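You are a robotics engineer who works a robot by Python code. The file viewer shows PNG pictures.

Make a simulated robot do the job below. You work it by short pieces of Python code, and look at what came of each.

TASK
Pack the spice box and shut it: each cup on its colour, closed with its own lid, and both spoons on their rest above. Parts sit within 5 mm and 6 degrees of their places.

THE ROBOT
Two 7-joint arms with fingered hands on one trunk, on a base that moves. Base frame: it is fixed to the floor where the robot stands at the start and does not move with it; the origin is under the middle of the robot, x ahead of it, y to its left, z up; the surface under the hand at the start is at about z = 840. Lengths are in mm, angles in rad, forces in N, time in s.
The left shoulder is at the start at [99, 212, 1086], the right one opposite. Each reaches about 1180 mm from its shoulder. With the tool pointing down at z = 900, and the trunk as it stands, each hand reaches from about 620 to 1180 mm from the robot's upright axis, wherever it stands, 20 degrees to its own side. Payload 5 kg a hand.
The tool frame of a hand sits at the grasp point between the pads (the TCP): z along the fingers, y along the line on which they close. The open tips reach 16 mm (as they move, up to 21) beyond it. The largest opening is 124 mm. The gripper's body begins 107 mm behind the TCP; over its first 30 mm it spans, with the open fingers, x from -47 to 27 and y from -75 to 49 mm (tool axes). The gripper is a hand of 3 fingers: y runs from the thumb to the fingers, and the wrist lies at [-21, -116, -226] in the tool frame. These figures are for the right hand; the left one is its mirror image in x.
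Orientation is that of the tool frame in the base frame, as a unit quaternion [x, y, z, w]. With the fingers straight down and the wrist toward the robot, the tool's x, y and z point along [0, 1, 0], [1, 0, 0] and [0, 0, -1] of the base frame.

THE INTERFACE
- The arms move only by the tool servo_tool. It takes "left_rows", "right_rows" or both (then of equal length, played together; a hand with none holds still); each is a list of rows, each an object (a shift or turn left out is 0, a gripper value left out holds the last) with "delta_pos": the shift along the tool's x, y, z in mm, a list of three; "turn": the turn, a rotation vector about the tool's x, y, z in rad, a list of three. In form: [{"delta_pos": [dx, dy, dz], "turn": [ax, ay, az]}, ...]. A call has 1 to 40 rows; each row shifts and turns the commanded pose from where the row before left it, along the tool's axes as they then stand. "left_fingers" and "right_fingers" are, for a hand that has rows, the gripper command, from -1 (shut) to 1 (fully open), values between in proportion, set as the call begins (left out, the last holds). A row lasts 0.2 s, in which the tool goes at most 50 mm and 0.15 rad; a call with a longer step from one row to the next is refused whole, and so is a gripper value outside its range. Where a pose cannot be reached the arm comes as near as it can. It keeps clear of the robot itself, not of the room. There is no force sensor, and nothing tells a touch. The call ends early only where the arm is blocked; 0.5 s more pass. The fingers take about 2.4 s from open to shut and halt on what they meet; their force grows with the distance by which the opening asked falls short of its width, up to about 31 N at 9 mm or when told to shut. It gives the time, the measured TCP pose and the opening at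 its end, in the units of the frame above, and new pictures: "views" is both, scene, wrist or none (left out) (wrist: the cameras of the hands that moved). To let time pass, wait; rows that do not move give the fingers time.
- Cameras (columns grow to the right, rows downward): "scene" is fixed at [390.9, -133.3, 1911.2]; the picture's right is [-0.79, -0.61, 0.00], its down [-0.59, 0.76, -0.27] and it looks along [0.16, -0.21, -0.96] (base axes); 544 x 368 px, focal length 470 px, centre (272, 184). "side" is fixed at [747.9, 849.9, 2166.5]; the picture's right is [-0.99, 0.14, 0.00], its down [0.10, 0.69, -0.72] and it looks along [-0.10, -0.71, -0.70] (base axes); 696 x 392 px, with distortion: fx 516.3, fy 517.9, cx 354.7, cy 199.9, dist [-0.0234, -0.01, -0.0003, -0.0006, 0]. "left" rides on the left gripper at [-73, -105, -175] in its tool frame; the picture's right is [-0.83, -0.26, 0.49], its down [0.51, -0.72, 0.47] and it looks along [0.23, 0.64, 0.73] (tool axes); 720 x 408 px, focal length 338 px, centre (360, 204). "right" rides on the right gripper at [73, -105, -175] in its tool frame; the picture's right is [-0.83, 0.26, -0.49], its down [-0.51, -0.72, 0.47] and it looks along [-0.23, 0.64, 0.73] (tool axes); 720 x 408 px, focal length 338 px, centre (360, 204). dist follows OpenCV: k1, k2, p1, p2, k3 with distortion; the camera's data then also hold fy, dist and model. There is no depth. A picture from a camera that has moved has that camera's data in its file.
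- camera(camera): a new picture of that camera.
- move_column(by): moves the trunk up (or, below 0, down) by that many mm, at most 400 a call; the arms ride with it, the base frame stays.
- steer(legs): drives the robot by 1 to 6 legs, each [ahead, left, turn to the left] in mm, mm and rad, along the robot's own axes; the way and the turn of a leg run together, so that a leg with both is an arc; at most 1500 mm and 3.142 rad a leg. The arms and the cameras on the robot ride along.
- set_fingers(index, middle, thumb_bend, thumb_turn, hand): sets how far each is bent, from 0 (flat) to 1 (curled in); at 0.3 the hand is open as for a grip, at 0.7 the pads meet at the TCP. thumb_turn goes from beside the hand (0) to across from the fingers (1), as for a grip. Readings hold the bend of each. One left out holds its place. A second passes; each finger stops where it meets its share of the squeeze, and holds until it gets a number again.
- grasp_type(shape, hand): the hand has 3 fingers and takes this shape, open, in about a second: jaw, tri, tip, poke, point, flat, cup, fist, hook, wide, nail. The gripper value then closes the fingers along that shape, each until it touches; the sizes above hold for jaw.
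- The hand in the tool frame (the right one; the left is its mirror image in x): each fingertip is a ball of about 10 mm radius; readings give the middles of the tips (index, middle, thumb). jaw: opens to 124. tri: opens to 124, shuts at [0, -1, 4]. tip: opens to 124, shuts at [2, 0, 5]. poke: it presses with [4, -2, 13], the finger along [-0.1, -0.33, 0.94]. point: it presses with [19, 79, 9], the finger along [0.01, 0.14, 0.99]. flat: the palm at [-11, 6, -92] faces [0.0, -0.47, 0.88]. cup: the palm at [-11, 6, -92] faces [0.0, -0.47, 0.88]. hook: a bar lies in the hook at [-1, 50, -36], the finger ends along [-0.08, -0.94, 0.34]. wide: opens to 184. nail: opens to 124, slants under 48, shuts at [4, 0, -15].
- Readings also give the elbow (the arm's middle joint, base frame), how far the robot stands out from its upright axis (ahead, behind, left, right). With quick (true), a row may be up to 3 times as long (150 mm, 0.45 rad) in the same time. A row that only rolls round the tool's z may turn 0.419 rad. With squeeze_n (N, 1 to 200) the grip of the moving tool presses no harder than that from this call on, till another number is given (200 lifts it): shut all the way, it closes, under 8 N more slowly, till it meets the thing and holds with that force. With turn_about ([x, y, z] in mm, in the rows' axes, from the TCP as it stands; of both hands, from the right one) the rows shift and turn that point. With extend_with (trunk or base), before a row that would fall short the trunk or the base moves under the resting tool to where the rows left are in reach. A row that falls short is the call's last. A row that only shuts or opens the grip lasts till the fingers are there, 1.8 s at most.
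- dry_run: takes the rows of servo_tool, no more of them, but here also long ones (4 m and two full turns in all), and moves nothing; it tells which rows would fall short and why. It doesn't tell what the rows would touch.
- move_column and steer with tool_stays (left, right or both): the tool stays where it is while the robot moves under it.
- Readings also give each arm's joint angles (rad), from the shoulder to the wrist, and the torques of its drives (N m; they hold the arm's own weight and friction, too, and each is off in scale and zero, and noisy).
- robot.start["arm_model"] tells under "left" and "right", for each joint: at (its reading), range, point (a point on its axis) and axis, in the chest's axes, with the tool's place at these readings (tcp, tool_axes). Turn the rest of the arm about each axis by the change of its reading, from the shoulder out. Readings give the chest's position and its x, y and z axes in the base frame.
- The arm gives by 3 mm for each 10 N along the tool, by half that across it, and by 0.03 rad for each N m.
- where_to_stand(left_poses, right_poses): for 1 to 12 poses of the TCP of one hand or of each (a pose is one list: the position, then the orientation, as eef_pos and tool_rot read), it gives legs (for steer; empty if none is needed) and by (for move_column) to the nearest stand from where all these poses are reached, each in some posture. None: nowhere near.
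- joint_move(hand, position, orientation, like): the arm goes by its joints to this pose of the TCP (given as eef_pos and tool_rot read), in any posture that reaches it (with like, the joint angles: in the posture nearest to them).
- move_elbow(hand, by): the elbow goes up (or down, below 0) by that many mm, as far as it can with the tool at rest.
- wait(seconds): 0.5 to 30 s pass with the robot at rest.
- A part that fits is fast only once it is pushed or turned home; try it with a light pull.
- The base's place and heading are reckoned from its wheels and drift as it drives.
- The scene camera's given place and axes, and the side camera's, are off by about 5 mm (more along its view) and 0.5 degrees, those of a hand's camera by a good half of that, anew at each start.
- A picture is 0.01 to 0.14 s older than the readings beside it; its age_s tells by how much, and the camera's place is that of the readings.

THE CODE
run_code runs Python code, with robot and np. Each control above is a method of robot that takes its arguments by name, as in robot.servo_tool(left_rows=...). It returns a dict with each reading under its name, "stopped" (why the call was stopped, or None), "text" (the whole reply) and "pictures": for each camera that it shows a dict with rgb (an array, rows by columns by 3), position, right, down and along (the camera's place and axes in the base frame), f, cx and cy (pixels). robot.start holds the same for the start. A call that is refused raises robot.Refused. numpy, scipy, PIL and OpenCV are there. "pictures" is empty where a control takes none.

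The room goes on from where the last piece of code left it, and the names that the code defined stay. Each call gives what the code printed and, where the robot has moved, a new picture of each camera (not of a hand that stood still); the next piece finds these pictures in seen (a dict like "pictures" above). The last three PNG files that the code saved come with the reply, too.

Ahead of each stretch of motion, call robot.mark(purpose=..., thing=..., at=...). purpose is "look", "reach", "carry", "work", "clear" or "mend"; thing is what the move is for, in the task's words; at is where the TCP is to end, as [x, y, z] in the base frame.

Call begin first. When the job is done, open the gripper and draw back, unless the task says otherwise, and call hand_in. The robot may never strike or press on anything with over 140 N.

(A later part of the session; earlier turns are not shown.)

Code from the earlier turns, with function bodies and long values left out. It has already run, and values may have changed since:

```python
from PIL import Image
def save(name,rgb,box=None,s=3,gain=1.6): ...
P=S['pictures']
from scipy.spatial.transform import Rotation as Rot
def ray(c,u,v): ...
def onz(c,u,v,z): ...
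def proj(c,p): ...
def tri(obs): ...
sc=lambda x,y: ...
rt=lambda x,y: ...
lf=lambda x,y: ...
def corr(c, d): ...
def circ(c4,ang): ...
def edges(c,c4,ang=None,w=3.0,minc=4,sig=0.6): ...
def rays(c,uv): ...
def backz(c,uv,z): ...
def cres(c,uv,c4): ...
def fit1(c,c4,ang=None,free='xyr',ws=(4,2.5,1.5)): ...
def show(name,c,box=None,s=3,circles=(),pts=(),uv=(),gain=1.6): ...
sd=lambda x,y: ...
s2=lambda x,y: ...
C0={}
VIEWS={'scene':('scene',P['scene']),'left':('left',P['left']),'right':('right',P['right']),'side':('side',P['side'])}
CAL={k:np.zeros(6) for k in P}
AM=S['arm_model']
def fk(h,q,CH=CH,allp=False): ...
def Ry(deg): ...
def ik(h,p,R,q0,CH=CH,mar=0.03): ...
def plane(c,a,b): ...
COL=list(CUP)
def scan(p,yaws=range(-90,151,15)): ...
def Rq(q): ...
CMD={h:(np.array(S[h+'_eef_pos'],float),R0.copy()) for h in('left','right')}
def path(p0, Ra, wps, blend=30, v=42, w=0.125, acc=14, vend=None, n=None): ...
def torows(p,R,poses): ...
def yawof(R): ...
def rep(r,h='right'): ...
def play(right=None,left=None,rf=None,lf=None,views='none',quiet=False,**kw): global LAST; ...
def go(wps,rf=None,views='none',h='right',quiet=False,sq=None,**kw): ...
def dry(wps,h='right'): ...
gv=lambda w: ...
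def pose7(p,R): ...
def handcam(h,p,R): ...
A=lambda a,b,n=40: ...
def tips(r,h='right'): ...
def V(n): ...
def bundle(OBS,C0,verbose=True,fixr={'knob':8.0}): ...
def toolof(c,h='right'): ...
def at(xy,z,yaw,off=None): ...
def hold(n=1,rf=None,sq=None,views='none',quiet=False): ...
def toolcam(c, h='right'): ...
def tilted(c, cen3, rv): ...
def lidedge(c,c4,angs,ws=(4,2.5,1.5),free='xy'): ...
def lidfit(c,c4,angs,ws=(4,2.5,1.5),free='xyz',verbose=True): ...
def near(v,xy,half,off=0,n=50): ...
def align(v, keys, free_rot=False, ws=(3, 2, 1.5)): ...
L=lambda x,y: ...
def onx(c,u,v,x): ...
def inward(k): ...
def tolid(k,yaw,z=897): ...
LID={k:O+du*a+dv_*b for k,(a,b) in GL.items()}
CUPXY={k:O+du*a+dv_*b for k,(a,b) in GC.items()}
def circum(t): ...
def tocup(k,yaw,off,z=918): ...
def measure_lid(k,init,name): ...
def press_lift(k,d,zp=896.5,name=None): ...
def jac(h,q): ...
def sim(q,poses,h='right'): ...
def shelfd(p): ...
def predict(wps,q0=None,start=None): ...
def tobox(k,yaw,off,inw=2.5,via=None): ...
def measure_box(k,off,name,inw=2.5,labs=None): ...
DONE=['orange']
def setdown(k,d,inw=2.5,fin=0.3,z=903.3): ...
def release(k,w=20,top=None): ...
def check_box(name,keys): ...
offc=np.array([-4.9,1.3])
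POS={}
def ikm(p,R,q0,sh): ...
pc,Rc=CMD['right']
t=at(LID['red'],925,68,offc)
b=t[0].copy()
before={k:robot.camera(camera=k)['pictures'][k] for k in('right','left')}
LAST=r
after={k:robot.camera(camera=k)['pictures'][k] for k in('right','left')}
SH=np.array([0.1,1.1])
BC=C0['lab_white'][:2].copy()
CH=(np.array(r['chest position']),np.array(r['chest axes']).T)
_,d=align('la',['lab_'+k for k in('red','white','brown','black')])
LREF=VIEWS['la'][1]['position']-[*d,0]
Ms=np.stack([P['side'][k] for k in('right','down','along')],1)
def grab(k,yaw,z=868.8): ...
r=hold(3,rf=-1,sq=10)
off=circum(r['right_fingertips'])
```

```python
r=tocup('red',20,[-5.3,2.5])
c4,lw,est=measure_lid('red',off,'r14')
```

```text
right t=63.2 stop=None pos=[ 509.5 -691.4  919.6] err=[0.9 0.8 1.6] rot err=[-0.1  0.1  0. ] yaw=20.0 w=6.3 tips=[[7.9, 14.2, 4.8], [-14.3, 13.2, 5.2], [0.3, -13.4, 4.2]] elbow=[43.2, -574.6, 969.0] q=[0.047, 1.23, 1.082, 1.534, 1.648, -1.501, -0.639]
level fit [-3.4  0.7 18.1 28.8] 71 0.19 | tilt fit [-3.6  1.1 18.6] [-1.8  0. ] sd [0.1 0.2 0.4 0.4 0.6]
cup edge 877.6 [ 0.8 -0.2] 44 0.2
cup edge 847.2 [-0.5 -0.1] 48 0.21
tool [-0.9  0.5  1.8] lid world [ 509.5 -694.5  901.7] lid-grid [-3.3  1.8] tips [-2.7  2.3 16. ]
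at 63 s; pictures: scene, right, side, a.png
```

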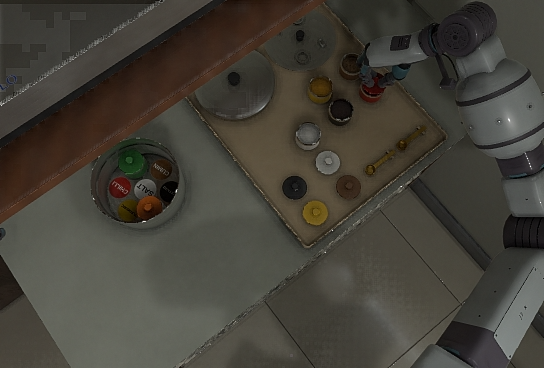

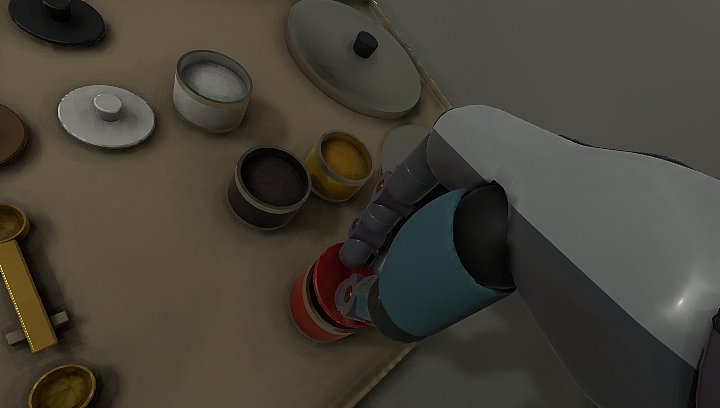

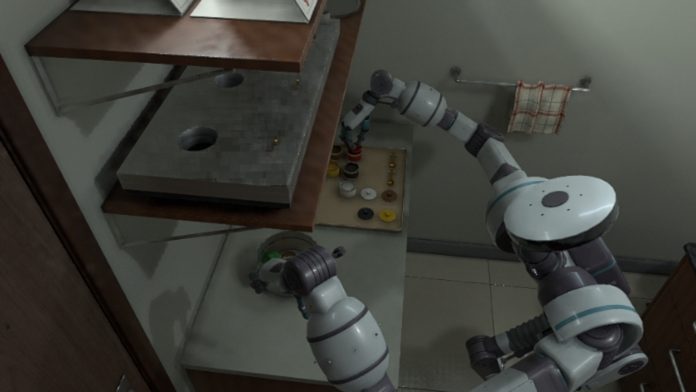

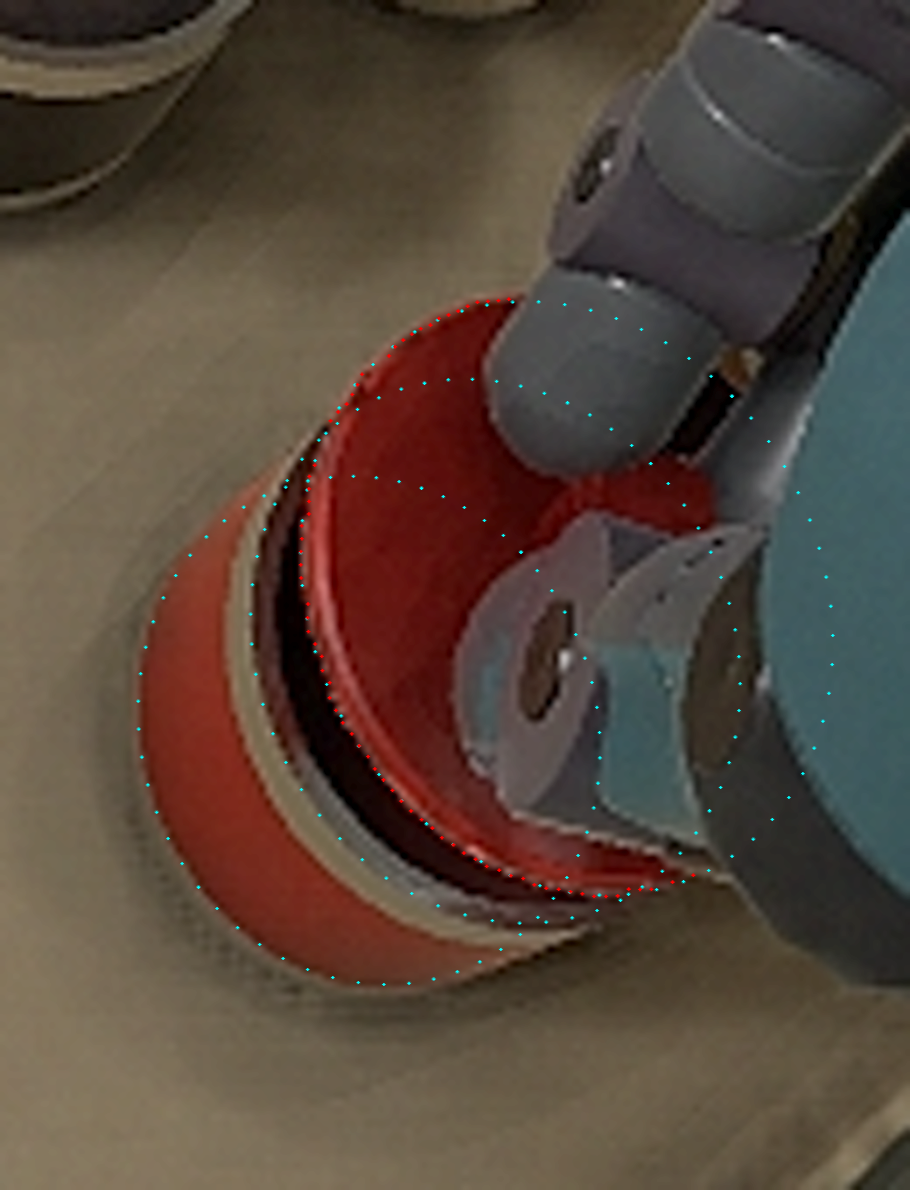

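```python
def chroma(c,k):
    a=c['rgb'].astype(float)+6;s=a.sum(2)
    if k in('red','orange','brown'): m=(a[...,0]-a[...,1])/s*500
    elif k=='yellow': m=(a[...,0]-a[...,2])/s*400
    elif k=='green': m=(a[...,1]-a[...,0])/s*500
    else: return c
    o=dict(c);o['rgb']=np.dstack([m]*3);return o
def sleeve(c,k,xy,half=62,off=-8):
    cc=chroma(c,k);out=[]
    for z in(877.7,851.8):
        q,ee,m=fit1(cc,[*xy,z,28.5],near(c,xy,half,off=off),free='xy',ws=(4,2.5,1.5));print('sleeve',k,z,q[:2]-CUPXY[k],len(ee),round(m,2));out.append(q)
    return out
c=V('r14');cs=sleeve(c,'red',CUPXY['red']+[-2,0])
cs+=sleeve(c,'yellow',CUPXY['yellow']+[-2,0],50,-15);cs+=sleeve(c,'black',CUPXY['black']+[-2,0],60,0)
q,e,m=fit1(c,[*LID['white'],850.6,28.8],free='xy');print(q[:2]-LID['white'])
show('a.png',c,(215,120,400,360),6,cs)
```

```text
sleeve red 877.7 [-2.4  0.3] 44 0.14
sleeve red 851.8 [-2.3  0.4] 50 0.15
sleeve yellow 877.7 [-2.6 -0.4] 45 0.14
sleeve yellow 851.8 [-2.1 -0.5] 39 0.12
sleeve black 877.7 [-2.2 -0.3] 50 0.15
sleeve black 851.8 [-2.1 -0.1] 49 0.09
[-1.4  0.8]
at 63 s; pictures: a.png
```

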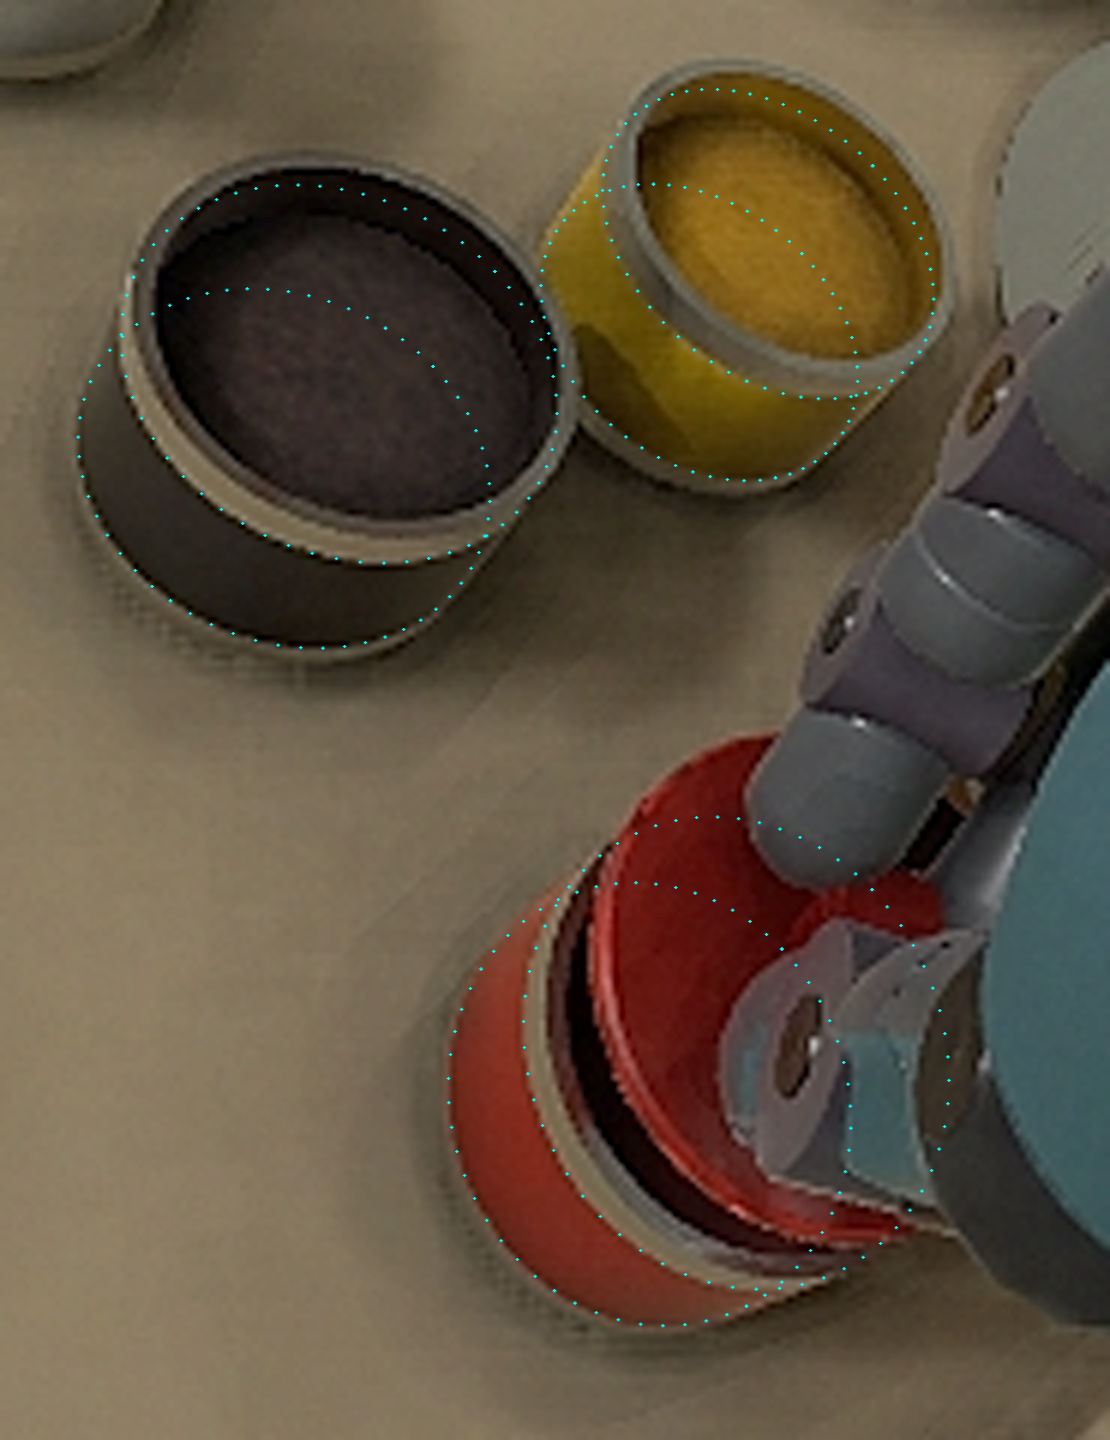

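```python
def press_lift(k,d,zp=896.0):
    pc,Rc=CMD['right'];x,y=pc[0]+d[0],pc[1]+d[1]
    robot.mark(purpose='work',thing=k+' lid',at=[x,y,zp])
    zs=[915,911,908,905,902,899,zp,zp]
    r=play(right=[(np.array([x,y,z]),Rc) for z in zs],views='wrist');ga=r['pictures']['right']
    print('pressed at',toolof(ga)[0][2])
    robot.mark(purpose='carry',thing=k+' cup',at=[x,y,916])
    r=play(right=[(np.array([x,y,z]),Rc) for z in(900,904,909,916)])
    gb=robot.camera(camera='right')['pictures']['right']
    tc=toolcam(gb);o=circum(r['right_fingertips']);print('tips',o)
    res=[]
    for z in(26,52):
        q,e,m=fit1(chroma(tc,k),[o[0],o[1]-.5,z,28.5],near(tc,o,60,off=8),free='xy',ws=(3,2,1.5));print(z,q,len(e),round(m,2));res.append(q)
    Image.fromarray(np.hstack([show(None,ga,(275,220,395,365),6),show(None,tc,(275,220,395,365),6,res)])).save('a.png')
    return res
res=press_lift('red',[0.95,-1.4])
pc,Rc=CMD['right']
for yaw in(-62,-66):
    wp=[(np.array([pc[0],pc[1],1004]),Rc),at(C0['lab_red'],1000,yaw)]
    predict(wp);dry(wp+[at(C0['lab_red'],903,yaw)])
```

```text
right t=64.9 stop=None pos=[ 511.2 -692.8  903.3] err=[1.6 0.8 7.3] rot err=[-0.2 -0.1  0. ] yaw=20.0 w=6.2 tips=[[7.8, 13.0, 5.3], [-14.3, 13.2, 5.2], [0.9, -12.3, 4.7]] elbow=[37.4, -569.6, 965.7] q=[0.042, 1.218, 1.049, 1.532, 1.644, -1.463, -0.656]
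pressed at 902.905739472186
right t=66.1 stop=None pos=[ 512.  -693.4  916.5] err=[2.4 0.2 0.5] rot err=[-0.   0.2 -0. ] yaw=20.0 w=8.7 tips=[[8.5, 13.2, 3.2], [-15.8, 13.0, 4.7], [0.3, -12.7, 2.9]] elbow=[40.4, -575.3, 969.4] q=[0.049, 1.23, 1.063, 1.527, 1.648, -1.487, -0.648]
tips [-3.6  2.8 15.9]
26 [-4.1  1.1 26.  28.5] 46 0.11
52 [-4.3  1.3 52.  28.5] 50 0.13
q [-0.37, 2.57, 1.01, 1.58, 1.45, -1.61, 1.96] elbow [ 460.5 -346.3 1298.4] shelf dist 126
every row is in reach
right fingertips at the last pose, as now bent (base frame): [[869.0, -146.0, 900.0], [847.0, -158.0, 900.0], [849.0, -128.0, 901.0]]
q [-0.38, 2.58, 1.02, 1.56, 1.47, -1.64, 2.01] elbow [ 465.2 -339.9 1297.2] shelf dist 127
every row is in reach
right fingertips at the last pose, as now bent (base frame): [[868.0, -148.0, 900.0], [845.0, -158.0, 900.0], [849.0, -128.0, 901.0]]
at 66 s; pictures: scene, right, side, a.png
```

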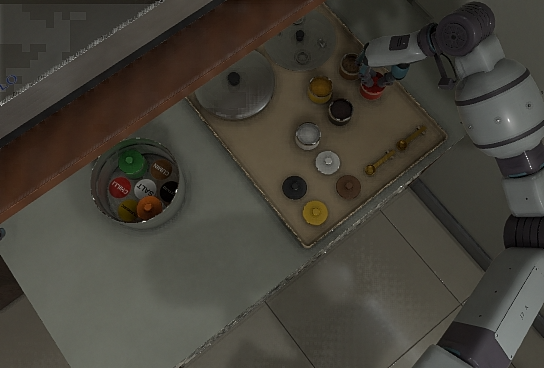

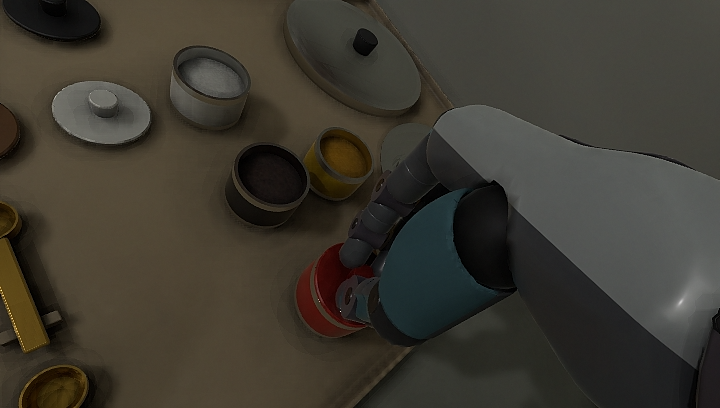

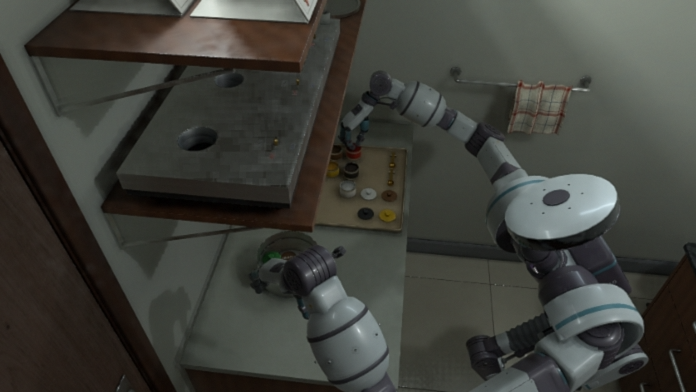

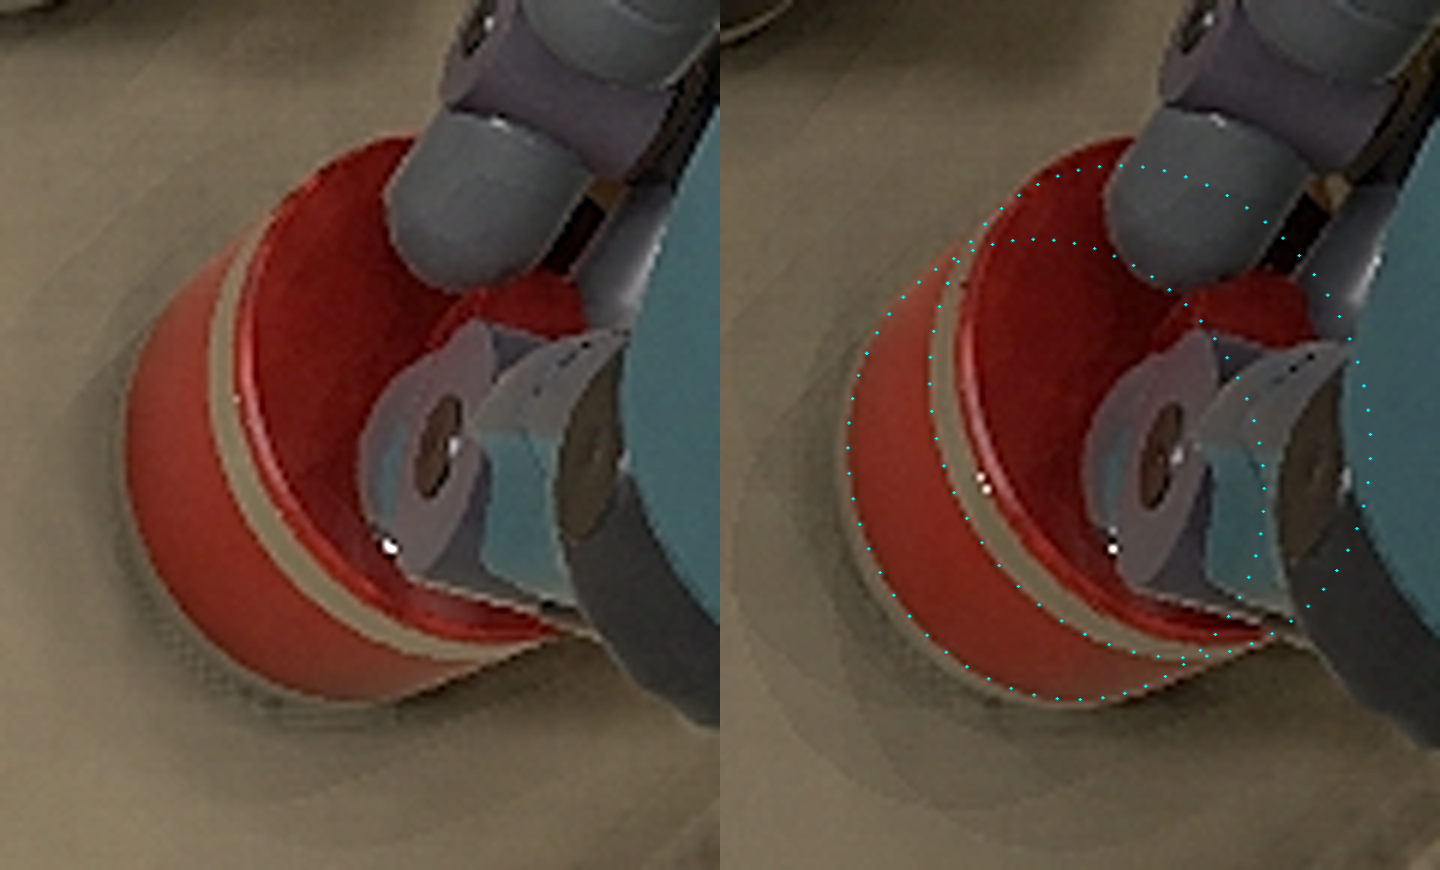

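```python
def measure_box(k,name,inw=2.5,off=None):
    g=robot.camera(camera='right')['pictures']['right'];VIEWS['r'+name]=('right',g)
    l=robot.camera(camera='left')['pictures']['left'];VIEWS['l'+name]=('left',l)
    labs=['lab_'+c for c in COL if c not in DONE]
    want=C0['lab_'+k][:2]+inw*inward(k)[:2]
    cl=V('l'+name);cl['position']=cl['position']+(LREF-l['position'])
    p,R=toolof(g);z0=CMD['right'][0][2]+0.5
    out=[]
    for z in(26,52):
        q,e,m=fit1(chroma(cl,k),[*want,z0-z,28.5],near(cl,want,62),free='xy',ws=(3,2,1.5));print('left cam: cup-want',z,q[:2]-want,len(e),round(m,2));out.append(q)
    a=show(None,cl,(440,0,680,220),4,out+[C0[x] for x in labs])
    tc=toolcam(g);o=circum(LAST['right_fingertips']);res=[]
    for z in(26,52):
        q,e,m=fit1(chroma(tc,k),[o[0],o[1]-.5,z,28.5],near(tc,o,60,off=8),free='xy',ws=(3,2,1.5));print('in hand',z,q[:2],len(e),round(m,2));res.append(q)
    off=(res[0][:2]+res[1][:2])/2 if off is None else off
    cr,dr=align('r'+name,labs);cw=(p+R@[off[0],off[1],0])[:2]-dr
    print('right cam: cup-want',cw-want,'tool-cmd',p-CMD['right'][0],'tips',o)
    uv=proj(cr,[*BC,890]);x0=int(np.clip(uv[0]-140,0,440))
    b=show(None,cr,(x0,188,x0+280,408),4,[C0[x] for x in labs]+[[*cw,p[2]-z,28.5] for z in(26,52)]+[[*BC,926,97]])
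    Image.fromarray(np.hstack([a,b])).save('a.png')
r=tobox('red',-64,np.array([-3.5,2.0]))
measure_box('red','15')
```

```text
right t=71.4 stop=None pos=[ 848.9 -139.1 1000.4] err=[ 1.9 -1.1  0.4] rot err=[ 0.1 -0.2 -0.3] yaw=-64.3 w=8.8 tips=[[8.5, 13.2, 3.2], [-15.8, 13.0, 4.7], [0.3, -12.7, 2.9]] elbow=[464.4, -350.5, 1290.3] q=[-0.387, 2.56, 1.044, 1.585, 1.438, -1.646, 1.997]
left cam: cup-want 26 [ 4.7 -3. ] 50 0.07
left cam: cup-want 52 [ 4.7 -4.6] 50 0.05
in hand 26 [-4.3  1.4] 45 0.1
in hand 52 [-4.7  1.7] 50 0.17
r15 offsets [[-3.7, 1.2], [-3.1, 1.3], [-2.9, 0.3]]
right cam: cup-want [ 3.1 -1.6] tool-cmd [ 1.1 -0.4  0.4] tips [-3.6  2.8 15.9]
at 71 s; pictures: scene, right, side
```

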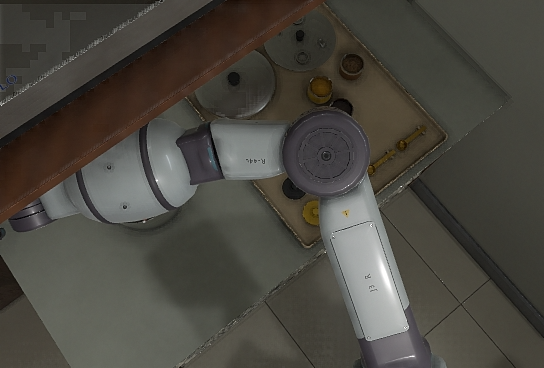

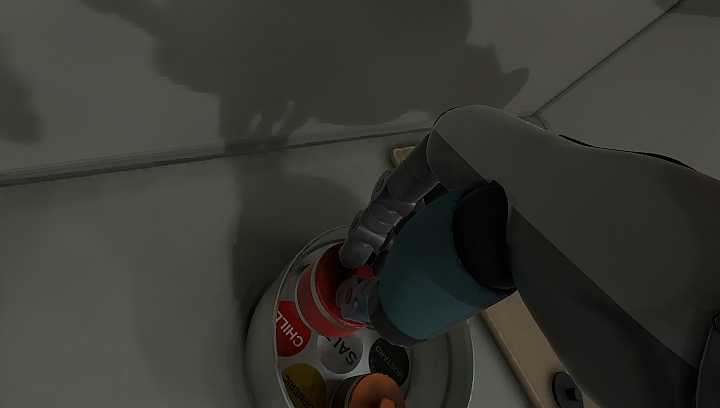

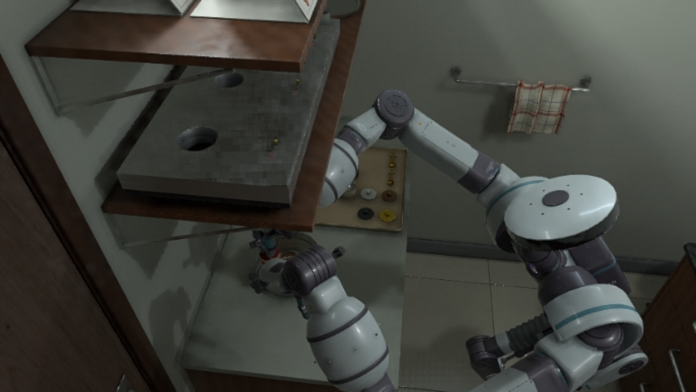

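View /workdir/runs/start0/a.png

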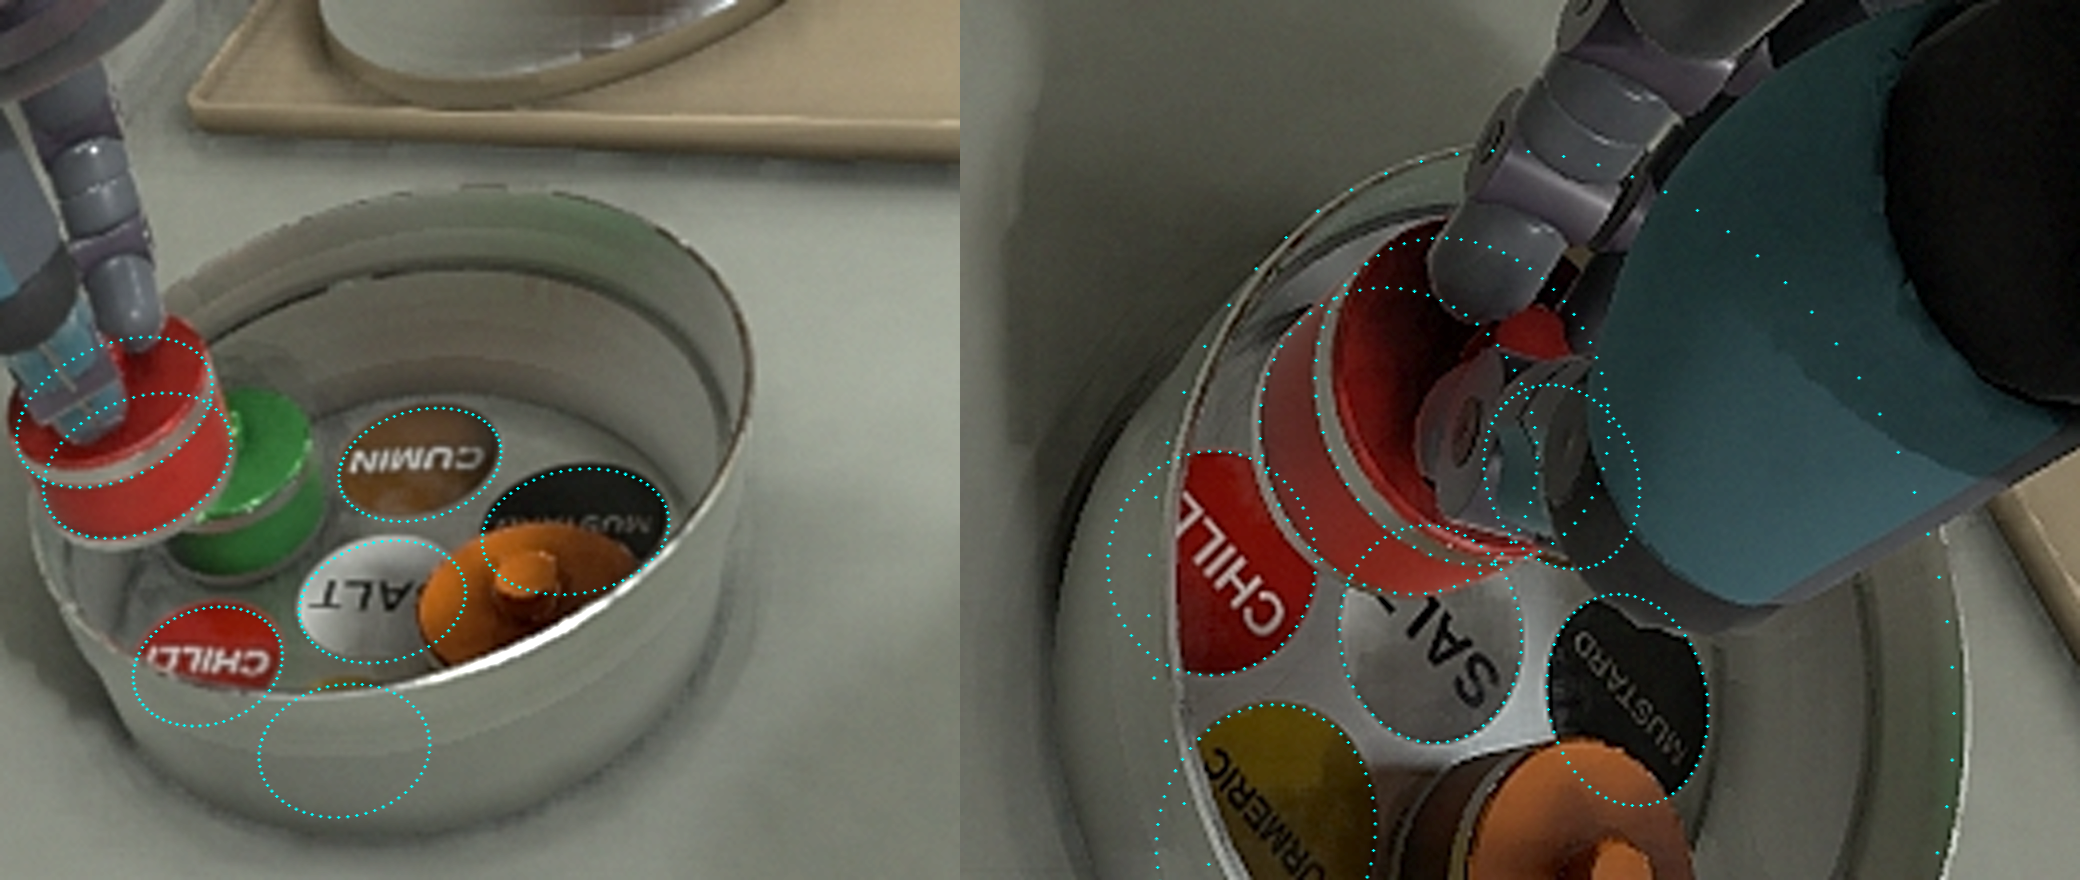

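```python
pc,Rc=CMD['right'];b=np.array([pc[0]-3.6,pc[1]+2.1,0]);f=b-2.2*inward('red')
robot.mark(purpose='carry',thing='red cup',at=[f[0],f[1],903])
r=go([(b+[0,0,985],Rc),(b+[0,0,948],Rc)],v=17,acc=8,blend=6)
def leftcam(name,labs):
    l=robot.camera(camera='left')['pictures']['left'];VIEWS[name]=('left',l)
    return align(name,['lab_'+k for k in labs],ws=(2,1.5))[0]
cl=leftcam('l16',['brown','white','black'])
want=C0['lab_red'][:2]+2.5*inward('red')[:2];out=[]
for z in(26,52):
    q,e,m=fit1(chroma(cl,'red'),[*want,948.5-z,28.5],near(cl,want,62),free='xy',ws=(3,2,1.5));print('left cam: cup-want',z,q[:2]-want,len(e),round(m,2));out.append(q)
show('a.png',cl,(440,20,660,220),5,out)
```

```text
right t=72.7 stop=None pos=[ 847.6 -136.   948.7] err=[ 4.2 -0.1  0.7] rot err=[ 0.1 -0.2 -0.2] yaw=-64.2 w=8.8 tips=[[8.5, 13.2, 3.2], [-15.8, 13.0, 4.7], [0.3, -12.7, 2.9]] elbow=[475.4, -352.8, 1262.1] q=[-0.463, 2.545, 1.056, 1.621, 1.379, -1.627, 2.054]
l16 offsets [[-0.3, -1.3], [-0.0, -1.2], [-0.4, -1.4]]
left cam: cup-want 26 [1.5 1.4] 44 0.13
left cam: cup-want 52 [ 1.7 -1. ] 49 0.09
at 73 s; pictures: scene, right, side, a.png
```

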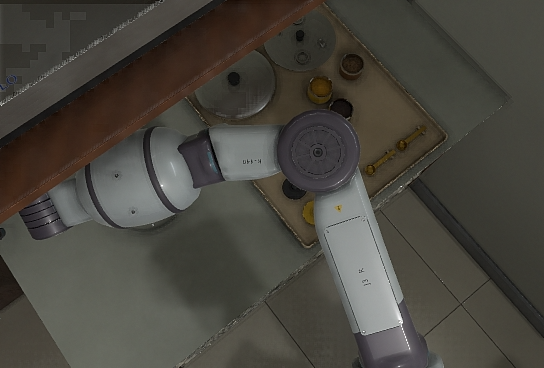

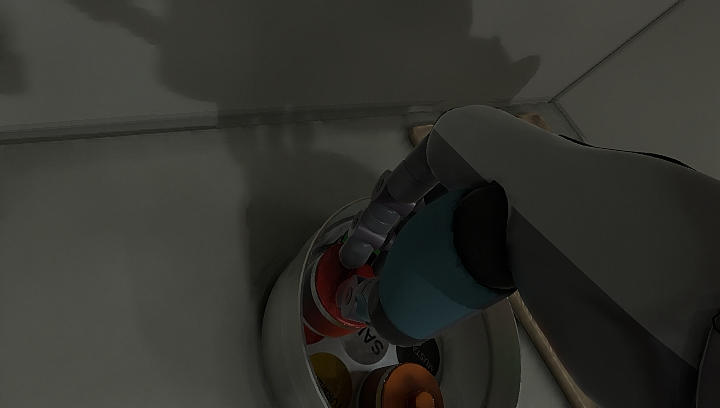

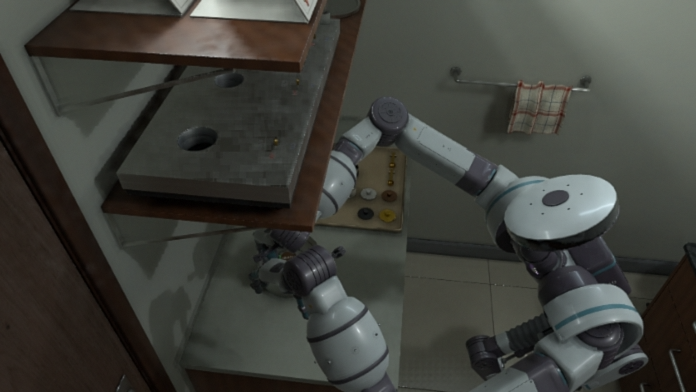

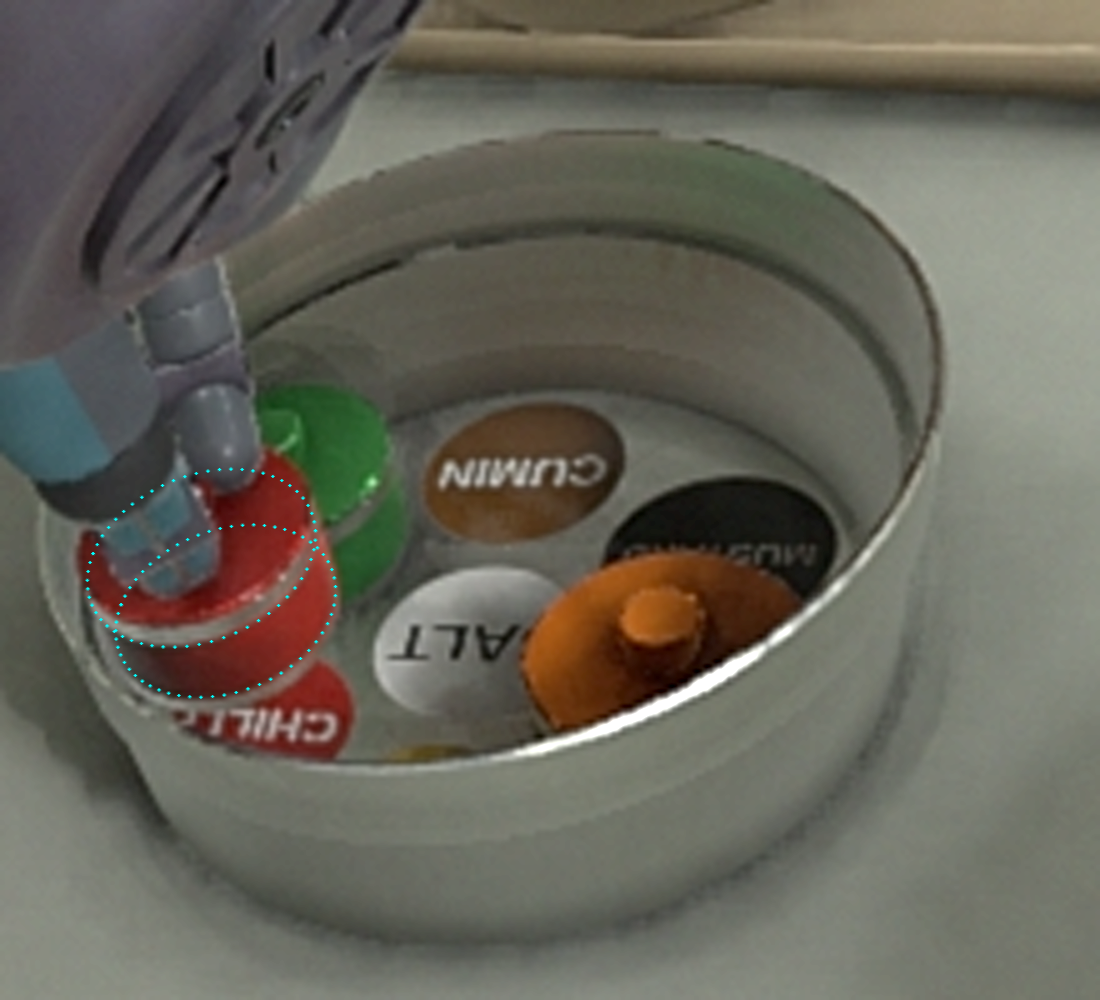

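```python
b=b+[-1.4,0,0];f=f+[-1.4,0,0]
r=go([(b+[0,0,938],Rc),(b+[0,0,920],Rc),(f+[0,0,909],Rc),(f+[0,0,902.8],Rc)],v=14,acc=8,blend=5,vend=2.2)
cl=leftcam('l17',['brown','white','black'])
x=C0['lab_red'][:2]
q,e,m=fit1(chroma(cl,'red'),[*x,877.7,28.5],near(cl,x,40,off=-45),free='xy',ws=(3,2,1.5));print(q[:2]-x,len(e),m)
show('a.png',cl,(440,20,660,220),5,[[*x,877.7,28.5],[*x,885.5,28.7]])
```

```text
right t=74.6 stop=None pos=[ 847.  -133.   903.1] err=[3.1 1.7 0.3] rot err=[ 0.1 -0.2 -0.2] yaw=-64.2 w=9.0 tips=[[7.6, 13.4, 3.5], [-14.2, 13.3, 3.9], [0.3, -12.7, 2.9]] elbow=[486.0, -358.7, 1226.7] q=[-0.559, 2.529, 1.107, 1.634, 1.304, -1.634, 2.089]
l17 offsets [[-0.2, -1.2], [0.1, -1.0], [-0.3, -1.2]]
[-2.2 -4. ] 39 0.46066977915782015
at 75 s; pictures: scene, right, side, a.png
```

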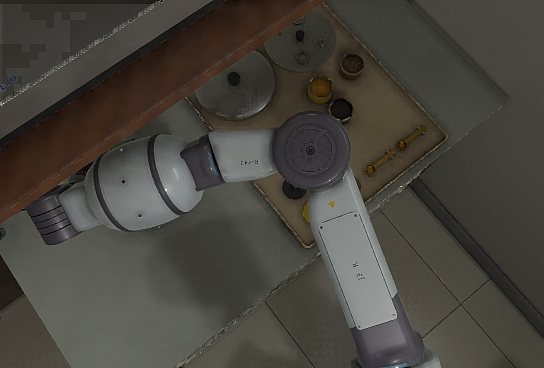

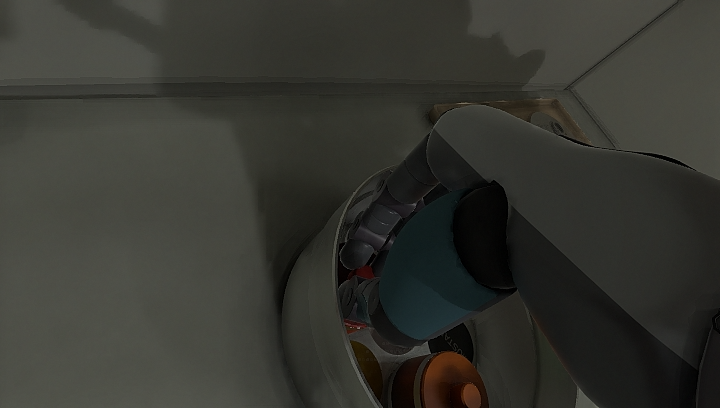

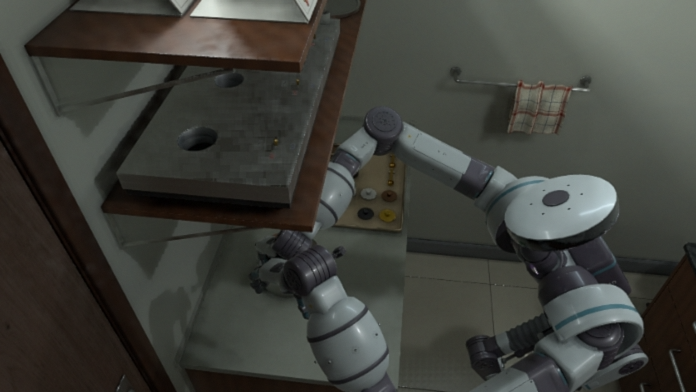

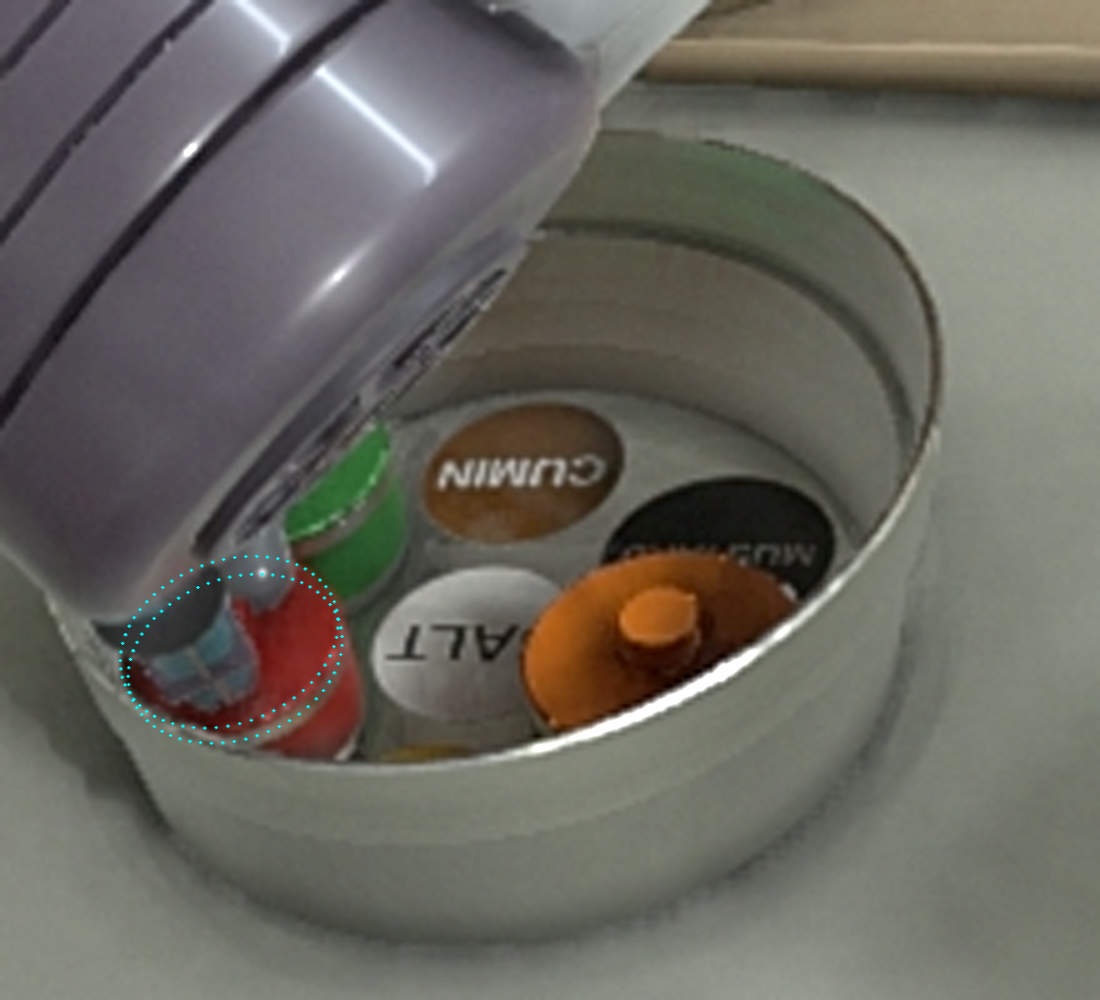

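```python
r=release('red cup');DONE.append('red')
pc,Rc=CMD['right']
def margins(wp):
    qs_=np.array(sim(LAST['right_joint angles'],path(*CMD['right'],wp,v=25,w=.08)))
    lo,hi=np.array(AM['right']['range']).T
    m=min(min(shelfd(x) for x in fk('right',q,allp=True)[2][3:]) for q in qs_)
    print('margin',np.round(np.minimum(qs_-lo,hi-qs_).min(0),2).tolist(),'shelf',round(m),'end',np.round(qs_[-1],2).tolist())
for yl in(0,20,40):
    wp=[(np.array([pc[0],pc[1],985]),Rc),at(LID['yellow'],930,yl),at(LID['yellow'],869,yl)]
    margins(wp);dry(wp)
```

```text
right t=77.1 stop=None pos=[ 845.2 -134.4  926.8] err=[1.3 0.3 2. ] rot err=[ 0.1 -0.2 -0.2] yaw=-64.2 w=20.2 tips=[[8.6, 20.8, 4.9], [-14.7, 19.7, 4.2], [-0.6, -21.3, 2.1]] elbow=[481.0, -356.0, 1236.9] q=[-0.529, 2.527, 1.112, 1.63, 1.325, -1.649, 2.07]
margin [0.63, 0.04, 1.36, 0.0, 1.5, 0.31, 0.94] shelf 160 end [-0.23, 1.04, 1.11, 2.51, 1.22, -1.36, 0.46]
every row is in reach
right fingertips at the last pose, as now bent (base frame): [[468.0, -353.0, 865.0], [468.0, -376.0, 865.0], [427.0, -362.0, 867.0]]
margin [0.63, 0.04, 1.35, 0.09, 1.32, 0.31, 0.94] shelf 160 end [-0.24, 1.04, 1.12, 2.42, 1.46, -1.3, 0.03]
every row is in reach
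right fingertips at the last pose, as now bent (base frame): [[462.0, -346.0, 865.0], [470.0, -368.0, 865.0], [427.0, -369.0, 867.0]]
margin [0.63, 0.04, 1.36, 0.16, 1.09, 0.31, 0.94] shelf 160 end [-0.24, 1.09, 1.12, 2.32, 1.7, -1.31, -0.37]
every row is in reach
right fingertips at the last pose, as now bent (base frame): [[455.0, -342.0, 865.0], [469.0, -360.0, 865.0], [429.0, -375.0, 867.0]]
at 77 s; pictures: scene, right, side
```

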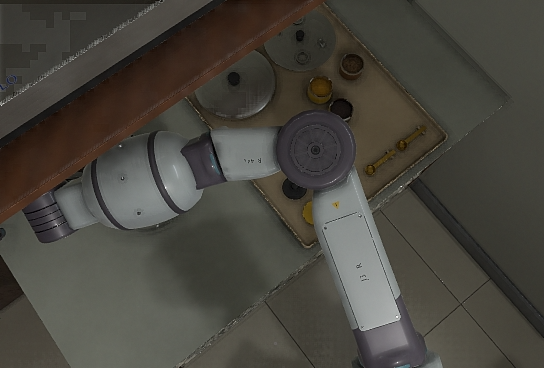

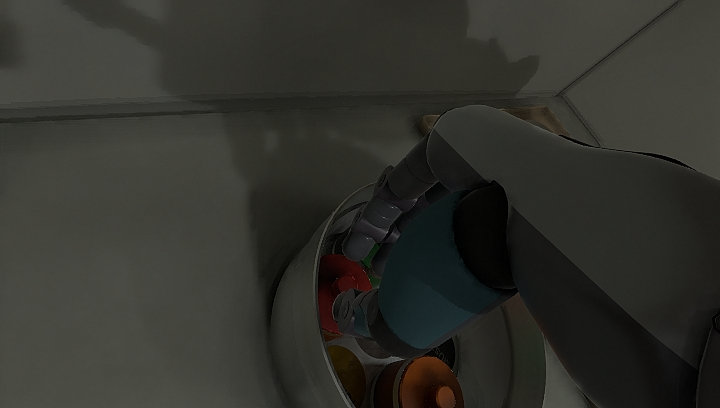

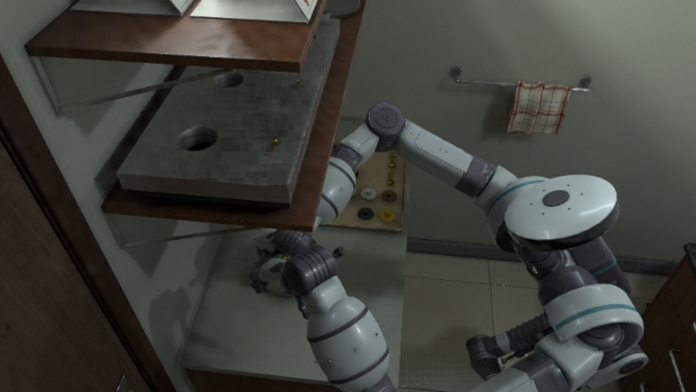

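```python
CMD['right']=(CMD['right'][0]+[1.9,0.3,0.5],CMD['right'][1])
def fetch(k,yaw,z=869.2):
    pc,Rc=CMD['right'];t=at(LID[k],z,yaw,[-4.6,1.2])
    robot.mark(purpose='reach',thing=k+' lid',at=t[0].tolist())
    b=t[0].copy();b[2]=945
    r=go([(np.array([pc[0],pc[1],985]),Rc),(b,t[1]),t],rf=gv(26),blend=[30,38],v=45,acc=12,vend=5)
    return r
r=fetch('yellow',25)
def check_box(name,keys):
    cl=leftcam('l'+name,[c for c in('brown','white','black') if c not in DONE]) if not {'brown','white','black'}<=set(DONE) else None
    if cl is None:
        l=robot.camera(camera='left')['pictures']['left'];cl=dict(CLREF);cl['rgb']=l['rgb']
    else: globals()['CLREF']=cl
    s=robot.camera(camera='scene')['pictures']['scene'];VIEWS['s'+name]=('scene',s)
    cs=V('s'+name);cs['position']=cs['position']-[0.2,-0.1,0];cc=[];cs_=[]
    for k in keys:
        x=C0['lab_'+k][:2];x0=x+POS.get(k,0)
        q,e,m=fit1(cl,[*x0,885.8,28.7],near(cl,x,100,off=180),free='xy',ws=(3,2,1.5))
        q1,e1,m1=fit1(cl,[*q[:2],899,8],free='xy',ws=(2,1.5))
        q2,e2,m2=fit1(cs,[*x0,885,28.7],free='xy',ws=(2,1.5))
        print(k,'left',q[:2]-x,len(e),round(m,2),'knob',q1[:2]-x,len(e1),'scene',q2[:2]-x,len(e2),round(m2,2));cc+=[q,q1];cs_.append(q2)
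    Image.fromarray(np.hstack([show(None,cl,(440,20,640,220),4.5,cc),show(None,cs,(90,135,190,235),9,cs_)])).save('b.png')
check_box('18',DONE)
g=robot.camera(camera='right')['pictures']['right']
show('a.png',toolcam(g),(280,210,420,350),6,[[-4.6,1.2,18.5,28.8],[-4.6,1.2,4.5,8]])
```

```text
right t=81.9 stop=None pos=[ 441.2 -363.3  870.9] err=[ 0.1 -0.4  1.7] rot err=[ 0.2 -0.1 -0.3] yaw=24.7 w=25.4 tips=[[8.1, 23.7, 4.7], [-14.9, 22.5, 5.1], [-0.1, -23.7, 2.4]] elbow=[-53.3, -539.6, 935.2] q=[-0.229, 1.037, 1.133, 2.398, 1.527, -1.306, -0.073]
l18 offsets [[-0.3, -1.2], [-0.1, -1.1], [-0.4, -1.3]]
orange left [ 0.9 -0.2] 43 0.13 knob [1.1 0.4] 42 scene [1.3 1.1] 34 0.24
green left [ 1.1 -0.5] 38 0.14 knob [ 0.3 -0. ] 48 scene [-1.4 -0.4] 31 0.49
red left [-1.   0.8] 43 0.21 knob [-1.2  1.6] 43 scene [-0.4  2.1] 35 0.16
at 82 s; pictures: scene, right, side, b.png, a.png
```

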